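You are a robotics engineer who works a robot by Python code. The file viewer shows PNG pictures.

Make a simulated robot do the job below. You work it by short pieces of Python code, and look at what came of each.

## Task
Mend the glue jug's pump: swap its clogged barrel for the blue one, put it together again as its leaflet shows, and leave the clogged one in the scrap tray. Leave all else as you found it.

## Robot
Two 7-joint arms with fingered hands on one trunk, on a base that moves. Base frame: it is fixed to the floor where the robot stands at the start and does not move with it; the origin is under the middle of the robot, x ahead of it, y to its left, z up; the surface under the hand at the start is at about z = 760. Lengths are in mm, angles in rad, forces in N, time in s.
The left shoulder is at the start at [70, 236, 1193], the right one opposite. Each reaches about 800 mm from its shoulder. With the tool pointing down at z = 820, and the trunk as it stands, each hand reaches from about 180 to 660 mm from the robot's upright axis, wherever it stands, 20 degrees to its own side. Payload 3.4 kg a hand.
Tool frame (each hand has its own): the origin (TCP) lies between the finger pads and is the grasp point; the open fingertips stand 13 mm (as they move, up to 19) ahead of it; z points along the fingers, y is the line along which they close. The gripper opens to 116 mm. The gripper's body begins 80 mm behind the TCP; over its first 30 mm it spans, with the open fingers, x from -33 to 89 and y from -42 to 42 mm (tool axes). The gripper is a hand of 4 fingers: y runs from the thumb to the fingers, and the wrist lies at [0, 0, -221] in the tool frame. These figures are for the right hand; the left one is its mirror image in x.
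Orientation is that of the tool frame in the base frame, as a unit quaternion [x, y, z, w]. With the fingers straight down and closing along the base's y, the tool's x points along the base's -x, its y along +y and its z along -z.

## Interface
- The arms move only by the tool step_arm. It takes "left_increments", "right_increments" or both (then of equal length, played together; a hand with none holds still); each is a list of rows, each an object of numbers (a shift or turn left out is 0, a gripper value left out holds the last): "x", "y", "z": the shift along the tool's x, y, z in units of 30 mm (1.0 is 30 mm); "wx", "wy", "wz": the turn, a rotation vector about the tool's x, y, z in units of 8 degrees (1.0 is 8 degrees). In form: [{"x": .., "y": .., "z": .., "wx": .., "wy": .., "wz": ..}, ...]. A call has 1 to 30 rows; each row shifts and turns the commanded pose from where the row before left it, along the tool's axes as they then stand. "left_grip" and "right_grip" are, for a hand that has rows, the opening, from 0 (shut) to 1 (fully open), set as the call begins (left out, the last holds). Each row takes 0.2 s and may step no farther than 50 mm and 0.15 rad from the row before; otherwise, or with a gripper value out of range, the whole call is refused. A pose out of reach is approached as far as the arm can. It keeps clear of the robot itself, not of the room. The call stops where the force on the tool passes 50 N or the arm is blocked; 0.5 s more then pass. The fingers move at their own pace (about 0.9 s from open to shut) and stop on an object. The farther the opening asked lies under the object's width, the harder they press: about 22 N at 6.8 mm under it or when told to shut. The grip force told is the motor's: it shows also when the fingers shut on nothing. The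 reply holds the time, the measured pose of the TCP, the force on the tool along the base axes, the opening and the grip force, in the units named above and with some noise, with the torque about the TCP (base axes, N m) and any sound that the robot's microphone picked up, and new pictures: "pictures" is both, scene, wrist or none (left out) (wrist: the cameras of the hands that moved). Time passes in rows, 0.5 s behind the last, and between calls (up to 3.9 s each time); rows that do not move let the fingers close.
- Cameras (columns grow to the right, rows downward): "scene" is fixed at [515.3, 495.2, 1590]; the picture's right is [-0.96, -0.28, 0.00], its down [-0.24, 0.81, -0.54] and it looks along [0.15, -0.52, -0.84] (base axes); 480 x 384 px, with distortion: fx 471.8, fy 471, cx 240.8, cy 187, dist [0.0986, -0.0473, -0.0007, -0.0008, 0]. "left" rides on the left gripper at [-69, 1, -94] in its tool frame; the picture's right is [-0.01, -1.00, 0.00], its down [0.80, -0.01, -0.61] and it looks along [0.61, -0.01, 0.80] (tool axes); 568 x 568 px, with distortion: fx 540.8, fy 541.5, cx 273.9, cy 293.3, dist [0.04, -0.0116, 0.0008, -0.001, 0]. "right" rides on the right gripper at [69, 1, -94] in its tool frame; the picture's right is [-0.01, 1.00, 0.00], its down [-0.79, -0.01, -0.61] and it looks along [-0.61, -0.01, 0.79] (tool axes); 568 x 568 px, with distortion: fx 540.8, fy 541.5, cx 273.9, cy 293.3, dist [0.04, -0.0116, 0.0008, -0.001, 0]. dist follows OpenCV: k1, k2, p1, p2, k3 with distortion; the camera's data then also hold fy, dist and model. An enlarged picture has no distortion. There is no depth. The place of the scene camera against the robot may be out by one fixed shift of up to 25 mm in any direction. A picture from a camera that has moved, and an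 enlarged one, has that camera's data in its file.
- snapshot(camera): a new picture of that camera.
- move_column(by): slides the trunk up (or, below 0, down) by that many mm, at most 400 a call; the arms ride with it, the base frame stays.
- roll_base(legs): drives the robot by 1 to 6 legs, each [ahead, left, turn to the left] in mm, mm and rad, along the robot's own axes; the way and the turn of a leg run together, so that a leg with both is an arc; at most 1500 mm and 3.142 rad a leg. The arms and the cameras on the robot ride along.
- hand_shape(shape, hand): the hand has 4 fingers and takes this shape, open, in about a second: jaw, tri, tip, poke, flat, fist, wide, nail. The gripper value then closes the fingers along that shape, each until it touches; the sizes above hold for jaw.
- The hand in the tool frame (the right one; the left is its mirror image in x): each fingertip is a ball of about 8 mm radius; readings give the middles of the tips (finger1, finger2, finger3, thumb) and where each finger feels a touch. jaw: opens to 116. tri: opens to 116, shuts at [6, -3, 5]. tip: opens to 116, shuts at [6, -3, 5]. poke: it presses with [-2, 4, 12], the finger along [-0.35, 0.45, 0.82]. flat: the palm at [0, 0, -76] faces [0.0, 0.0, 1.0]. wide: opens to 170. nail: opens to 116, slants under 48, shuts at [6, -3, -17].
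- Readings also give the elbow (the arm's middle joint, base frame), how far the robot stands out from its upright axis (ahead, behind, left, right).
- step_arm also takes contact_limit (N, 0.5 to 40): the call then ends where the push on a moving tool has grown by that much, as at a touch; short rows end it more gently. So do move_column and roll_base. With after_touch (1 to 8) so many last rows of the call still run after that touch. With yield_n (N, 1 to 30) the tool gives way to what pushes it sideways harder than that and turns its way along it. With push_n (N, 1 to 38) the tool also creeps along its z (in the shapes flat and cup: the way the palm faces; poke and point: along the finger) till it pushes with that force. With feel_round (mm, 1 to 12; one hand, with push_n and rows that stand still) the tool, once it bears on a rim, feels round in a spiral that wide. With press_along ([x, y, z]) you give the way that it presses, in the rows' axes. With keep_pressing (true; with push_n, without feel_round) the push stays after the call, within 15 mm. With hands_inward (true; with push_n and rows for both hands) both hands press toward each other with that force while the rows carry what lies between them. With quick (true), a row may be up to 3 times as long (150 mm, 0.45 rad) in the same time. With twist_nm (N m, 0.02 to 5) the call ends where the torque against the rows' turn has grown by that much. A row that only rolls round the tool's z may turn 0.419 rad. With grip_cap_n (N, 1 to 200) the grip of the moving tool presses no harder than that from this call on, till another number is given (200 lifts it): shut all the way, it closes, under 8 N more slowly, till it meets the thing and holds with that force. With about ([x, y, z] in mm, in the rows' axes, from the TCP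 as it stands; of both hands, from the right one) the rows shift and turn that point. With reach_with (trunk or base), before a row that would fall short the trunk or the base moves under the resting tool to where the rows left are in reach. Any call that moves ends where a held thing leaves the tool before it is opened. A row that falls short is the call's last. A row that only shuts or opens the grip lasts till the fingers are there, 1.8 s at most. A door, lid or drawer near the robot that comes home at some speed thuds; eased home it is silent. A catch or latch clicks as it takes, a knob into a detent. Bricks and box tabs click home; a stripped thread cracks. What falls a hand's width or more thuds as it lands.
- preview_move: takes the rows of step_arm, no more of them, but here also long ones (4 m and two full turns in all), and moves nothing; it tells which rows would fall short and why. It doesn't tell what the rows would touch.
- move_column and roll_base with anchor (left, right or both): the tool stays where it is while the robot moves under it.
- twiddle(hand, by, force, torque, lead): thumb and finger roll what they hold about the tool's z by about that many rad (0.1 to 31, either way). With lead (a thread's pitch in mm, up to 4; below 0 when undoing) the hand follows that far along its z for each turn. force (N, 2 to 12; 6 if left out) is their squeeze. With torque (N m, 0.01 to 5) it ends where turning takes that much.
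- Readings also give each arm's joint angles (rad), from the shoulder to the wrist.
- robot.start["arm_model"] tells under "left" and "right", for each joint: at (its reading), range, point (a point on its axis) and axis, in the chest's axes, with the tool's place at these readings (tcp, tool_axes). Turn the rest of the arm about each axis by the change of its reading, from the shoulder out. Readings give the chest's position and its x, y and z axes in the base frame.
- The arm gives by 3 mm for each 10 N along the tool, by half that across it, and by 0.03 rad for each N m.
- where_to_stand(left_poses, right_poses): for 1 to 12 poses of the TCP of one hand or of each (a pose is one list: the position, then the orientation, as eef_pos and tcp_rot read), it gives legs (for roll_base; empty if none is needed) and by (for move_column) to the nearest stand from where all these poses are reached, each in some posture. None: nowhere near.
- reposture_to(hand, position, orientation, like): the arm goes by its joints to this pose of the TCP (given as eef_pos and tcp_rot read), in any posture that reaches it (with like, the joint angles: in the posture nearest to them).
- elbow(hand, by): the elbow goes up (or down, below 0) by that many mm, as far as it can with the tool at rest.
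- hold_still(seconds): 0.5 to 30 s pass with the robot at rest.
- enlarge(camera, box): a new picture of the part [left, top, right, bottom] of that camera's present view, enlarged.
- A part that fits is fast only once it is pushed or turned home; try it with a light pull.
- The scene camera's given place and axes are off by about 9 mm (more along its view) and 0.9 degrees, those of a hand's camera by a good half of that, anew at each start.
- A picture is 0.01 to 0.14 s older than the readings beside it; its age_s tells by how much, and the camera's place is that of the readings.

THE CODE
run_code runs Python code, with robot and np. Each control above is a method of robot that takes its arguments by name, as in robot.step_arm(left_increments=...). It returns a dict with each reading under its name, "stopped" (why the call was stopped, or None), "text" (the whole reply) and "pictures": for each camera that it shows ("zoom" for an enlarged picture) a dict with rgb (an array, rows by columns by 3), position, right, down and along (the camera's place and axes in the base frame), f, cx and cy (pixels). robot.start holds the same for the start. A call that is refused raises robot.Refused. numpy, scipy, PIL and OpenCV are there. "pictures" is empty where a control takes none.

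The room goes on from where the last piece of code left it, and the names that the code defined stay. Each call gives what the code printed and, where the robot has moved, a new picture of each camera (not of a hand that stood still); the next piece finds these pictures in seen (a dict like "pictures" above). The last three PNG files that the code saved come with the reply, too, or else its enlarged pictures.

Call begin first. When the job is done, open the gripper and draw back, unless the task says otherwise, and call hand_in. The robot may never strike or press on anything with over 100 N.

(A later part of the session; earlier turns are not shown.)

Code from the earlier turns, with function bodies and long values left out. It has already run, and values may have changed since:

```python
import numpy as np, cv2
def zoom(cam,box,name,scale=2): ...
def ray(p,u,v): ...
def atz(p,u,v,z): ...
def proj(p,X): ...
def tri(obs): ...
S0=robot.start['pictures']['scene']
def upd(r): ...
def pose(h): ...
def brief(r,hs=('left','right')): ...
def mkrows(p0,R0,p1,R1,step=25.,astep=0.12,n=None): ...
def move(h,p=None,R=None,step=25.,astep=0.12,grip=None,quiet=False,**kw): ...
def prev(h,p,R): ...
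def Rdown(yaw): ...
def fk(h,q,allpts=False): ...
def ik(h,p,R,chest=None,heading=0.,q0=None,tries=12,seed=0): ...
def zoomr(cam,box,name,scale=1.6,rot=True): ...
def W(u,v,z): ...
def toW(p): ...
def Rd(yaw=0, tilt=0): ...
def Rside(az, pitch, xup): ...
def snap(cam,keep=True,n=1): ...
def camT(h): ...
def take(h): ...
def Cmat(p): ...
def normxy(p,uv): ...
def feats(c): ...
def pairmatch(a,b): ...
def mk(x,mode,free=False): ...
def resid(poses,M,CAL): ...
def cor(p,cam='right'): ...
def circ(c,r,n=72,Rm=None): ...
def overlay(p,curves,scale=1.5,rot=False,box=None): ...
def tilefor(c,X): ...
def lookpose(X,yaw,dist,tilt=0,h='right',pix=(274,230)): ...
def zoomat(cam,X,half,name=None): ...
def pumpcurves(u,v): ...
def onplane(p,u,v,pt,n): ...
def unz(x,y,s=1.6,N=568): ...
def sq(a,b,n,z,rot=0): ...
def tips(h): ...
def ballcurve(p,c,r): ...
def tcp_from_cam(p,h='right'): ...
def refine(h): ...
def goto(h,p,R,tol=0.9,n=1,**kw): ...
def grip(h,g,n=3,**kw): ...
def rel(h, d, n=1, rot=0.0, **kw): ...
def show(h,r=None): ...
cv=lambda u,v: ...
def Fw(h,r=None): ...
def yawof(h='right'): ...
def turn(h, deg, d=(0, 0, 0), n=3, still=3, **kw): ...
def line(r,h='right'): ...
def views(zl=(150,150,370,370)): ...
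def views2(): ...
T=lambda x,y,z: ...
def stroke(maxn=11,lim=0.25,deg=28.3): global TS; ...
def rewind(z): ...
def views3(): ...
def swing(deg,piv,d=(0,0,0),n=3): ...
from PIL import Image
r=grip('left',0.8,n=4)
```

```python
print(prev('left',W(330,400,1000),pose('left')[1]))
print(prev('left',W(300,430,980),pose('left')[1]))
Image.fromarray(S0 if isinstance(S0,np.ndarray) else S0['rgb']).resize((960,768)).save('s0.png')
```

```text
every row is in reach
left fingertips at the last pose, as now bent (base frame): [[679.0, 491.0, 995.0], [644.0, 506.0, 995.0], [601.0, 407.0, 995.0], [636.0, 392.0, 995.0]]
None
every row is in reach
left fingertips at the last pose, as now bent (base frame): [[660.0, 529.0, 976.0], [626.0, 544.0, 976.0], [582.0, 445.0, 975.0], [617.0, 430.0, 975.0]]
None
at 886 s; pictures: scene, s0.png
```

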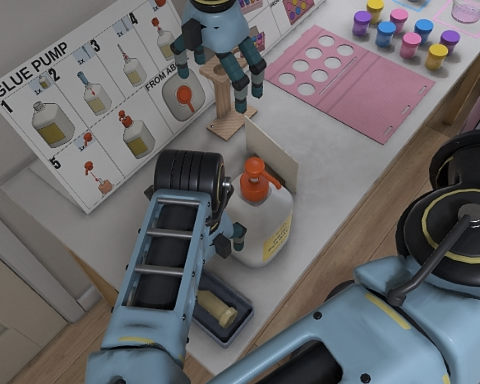

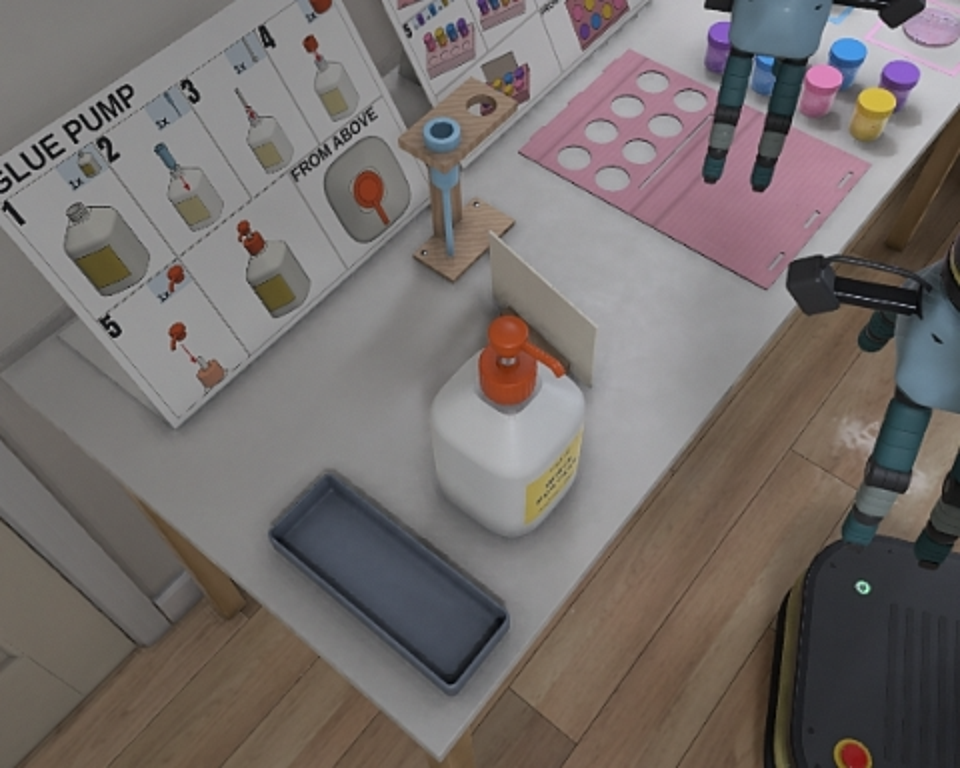

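```python
r=rel('left',[0,0,70],n=5)
r=rel('left',[-150,130,0],n=12)
line(r,'left')
prev('right',W(370,-170,1120),pose('right')[1])
```

```text
left W [ 410.6  218.1 1033.9] z [0.002, 0.006, -1.0] yaw -4.0 F [ 0.2 -0.3 -0.7] T [ 0.02  0.03 -0.04] open 92.6 ff 0.1 stop None
left W [ 368.7  256.8 1033.6] z [0.001, 0.006, -1.0] yaw -4.0 F [ 0.4 -0.5  0.7] T [-0.02 -0.04 -0.03] open 92.6 ff 0.0 stop None
   | left hand out of reach, approached as far as the arm can: row 4 (row 4: joint 4 at its end (1 is at the shoulder); short by 8.0 mm and 0.0 rad)
W [ 368.7  256.8 1033.6] yaw -4 F [ 0.4 -0.5  0.7] T [-0.02 -0.04 -0.03] j7 -0.696 op 92.6  
every row is in reach
right fingertips at the last pose, as now bent (base frame): [[431.0, -100.0, 1114.0], [445.0, -65.0, 1114.0], [545.0, -107.0, 1115.0], [531.0, -143.0, 1115.0]]
at 889 s; pictures: scene, left
```

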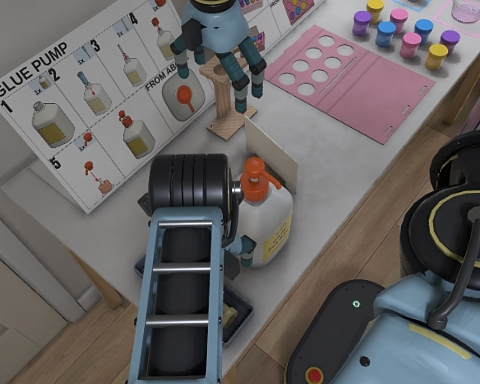

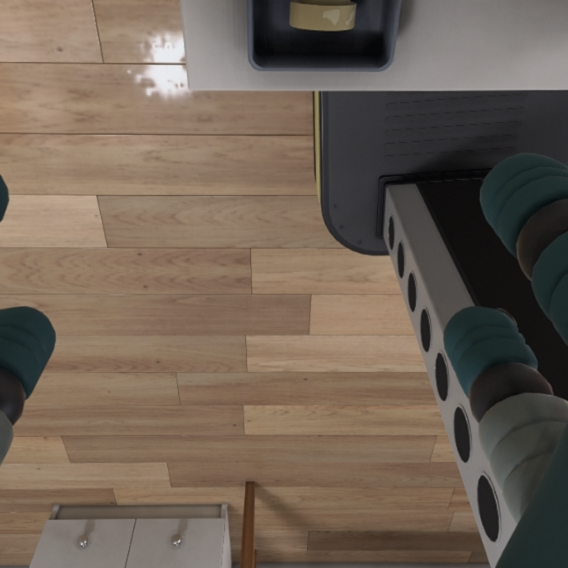

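```python
r=robot.hold_still(seconds=0.5);print(r['left_elbow'],r['right_elbow'],r['left_eef_pos'],r['right_eef_pos'])
r=robot.roll_base(legs=[[-220,0,0]],contact_limit=8)
print(r['text'])
try: upd(r)
except Exception as e: print(e)
s=robot.snapshot(camera='scene'); Image.fromarray(s['pictures']['scene']['rgb']).resize((960,768)).save('sc.png')
```

```text
[512.8, 579.1, 1291.1] [499.6, -206.7, 1305.2] [628.7, 300.5, 1034.0] [692.8, 29.5, 1118.5]
t: 894.2
left_eef_pos: [421.0, 373.5, 1033.9]
left_tcp_rot: [0.203, 0.979, 0.002, 0.002]
left_wrist_force: [-0.2, 0.1, -1.4]
left_ft_torque: [0.03, -0.05, -0.01]
left_opening: 92.6
left_finger_force: 0.0
left_shape: jaw
left_fingertips: [[-19.6, 54.4, 5.1], [19.0, 54.3, 4.6], [19.6, -53.8, 5.3], [-19.1, -53.8, 5.4]]
left_joint angles: [1.285, 1.583, -1.45, 2.52, -1.71, 1.475, -0.698]
left_elbow: [301.0, 651.6, 1289.9]
right_eef_pos: [485.3, 103.8, 1118.6]
right_tcp_rot: [-0.553, 0.833, -0.002, 0.002]
right_wrist_force: [-1.0, 0.4, -0.1]
right_ft_torque: [-0.01, 0.02, 0.01]
right_opening: 93.1
right_finger_force: 0.0
right_shape: jaw
right_fingertips: [[19.2, 54.7, 5.2], [-19.2, 53.4, 4.8], [-19.2, -53.4, 5.2], [19.4, -55.2, 5.1]]
right_joint angles: [1.607, 0.105, -1.468, 1.429, -1.555, 1.677, 1.388]
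right_elbow: [294.7, -133.8, 1310.1]
trunk travel left (down, up): [-801.0, 139.0]
robot x, y, heading: [45.5, 205.1, -0.337]
stands out: [519.0, 263.0, 576.0, 298.0]
chest position: [48.6, 204.3, 1293.6]
chest axes: [[0.9433, -0.332, -0.0014], [0.332, 0.9433, -0.0014], [0.0018, 0.0009, 1.0]]
at 894 s; pictures: scene, right, left, sc.png
```

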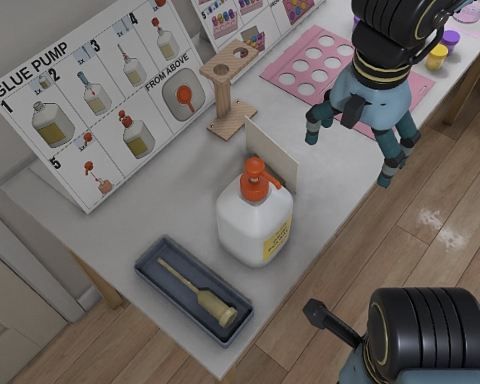

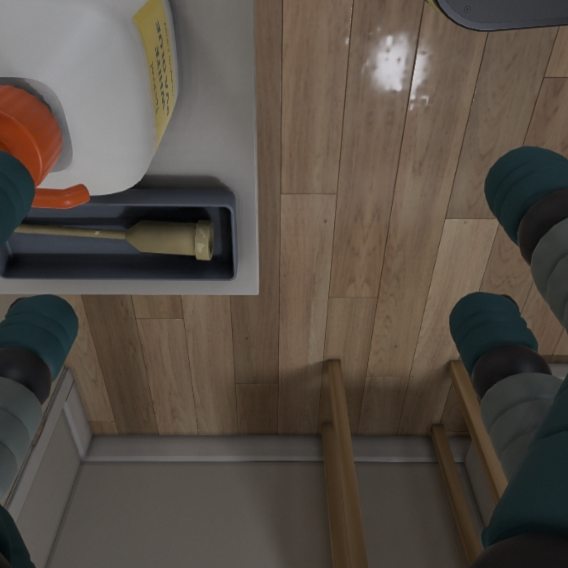

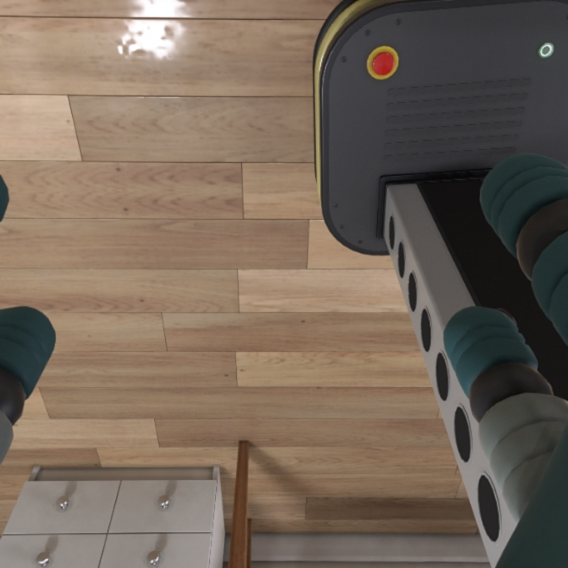

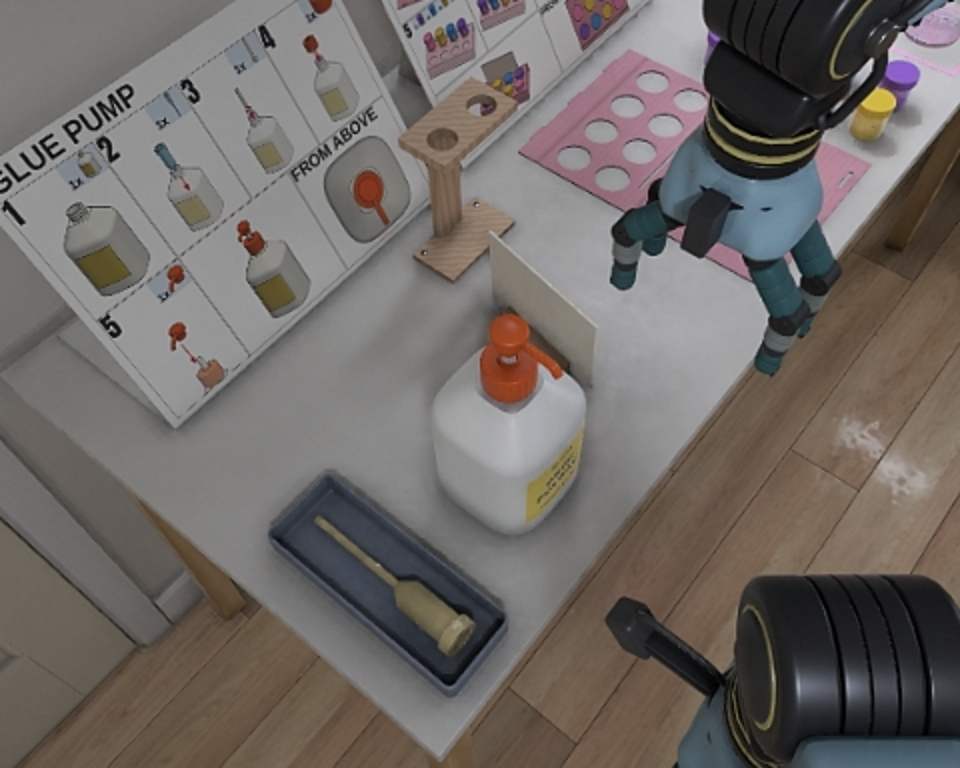

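```python
robot.hold_still(seconds=3)
z=robot.enlarge(camera='scene',box=[205,140,305,230])['pictures']['zoom']['rgb']
s=robot.snapshot(camera='scene')['pictures']['scene']['rgb']
A=S0 if isinstance(S0,np.ndarray) else S0['rgb']
def crop(a): return np.array(Image.fromarray(a).crop((205,140,305,280)).resize((500,700),Image.LANCZOS))
Image.fromarray(np.hstack([crop(A),crop(s)])).save('cmp.png')
Image.fromarray(z).save('z.png')
z2=robot.enlarge(camera='scene',box=[0,0,220,220])['pictures']['zoom']['rgb']
Image.fromarray(z2).resize((880,880),Image.LANCZOS).save('z2.png')
```

```text
at 897 s; pictures: scene, cmp.png, z.png, z2.png
```

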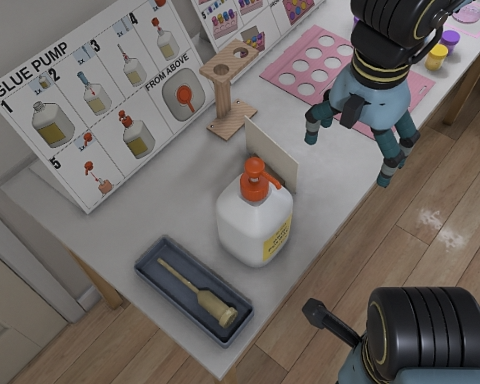

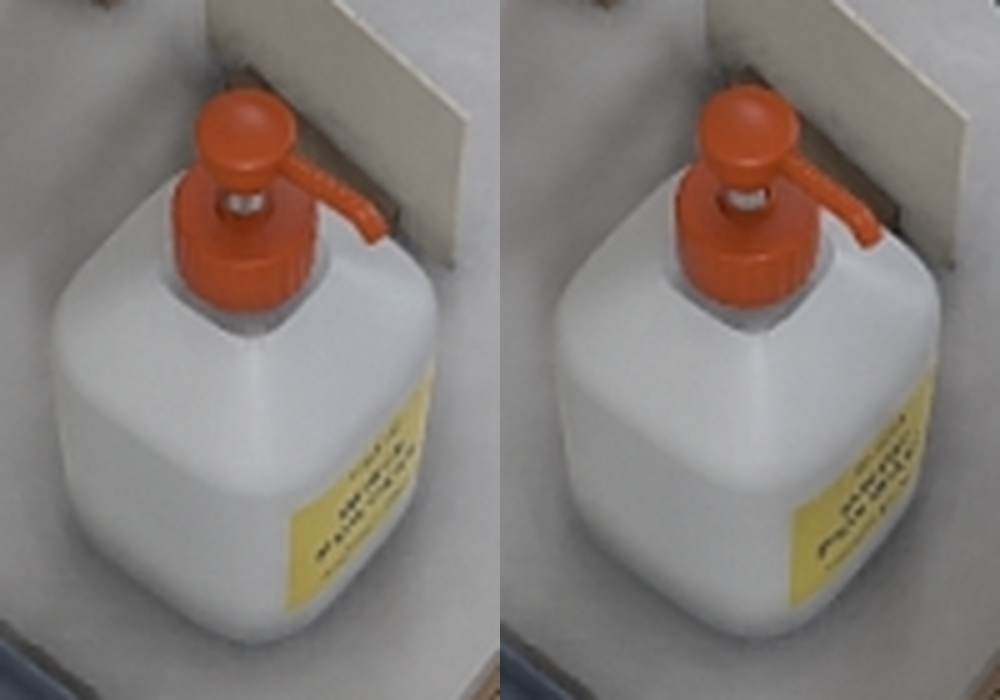

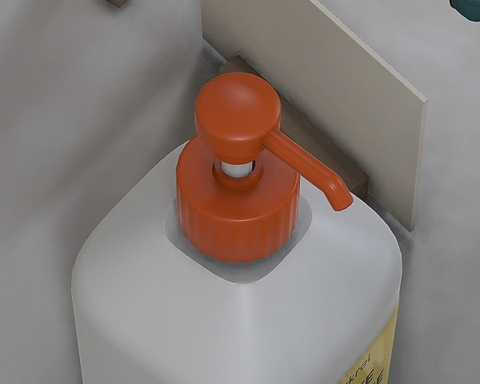

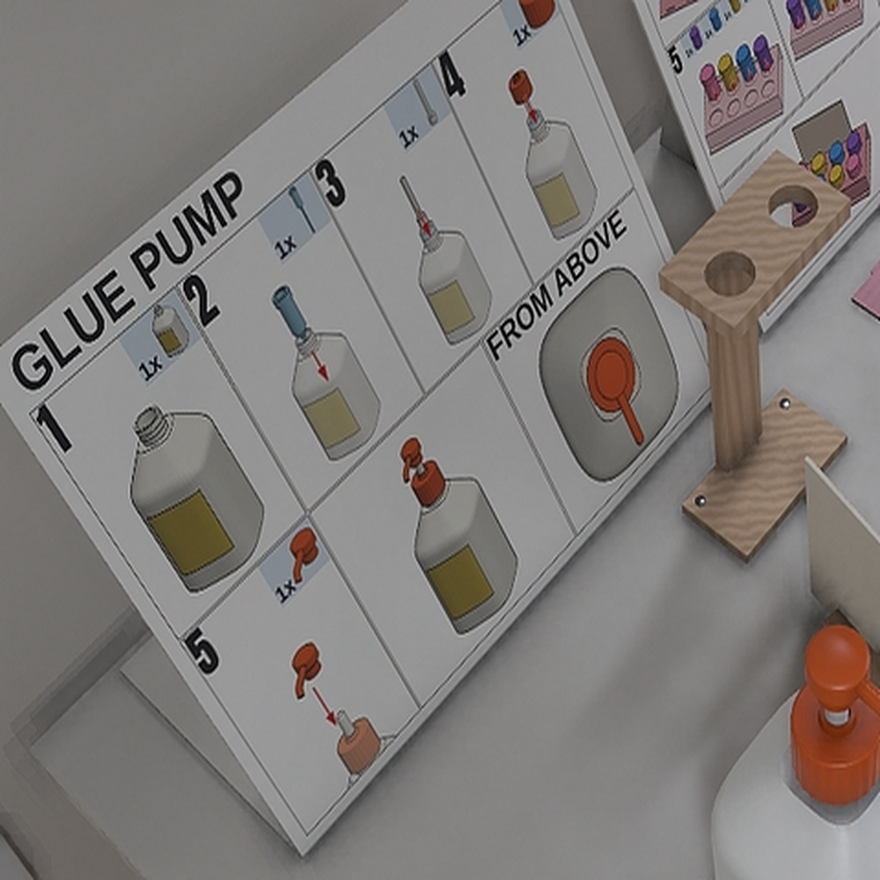

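Request:
hand_in()

```text
Handed in.
```

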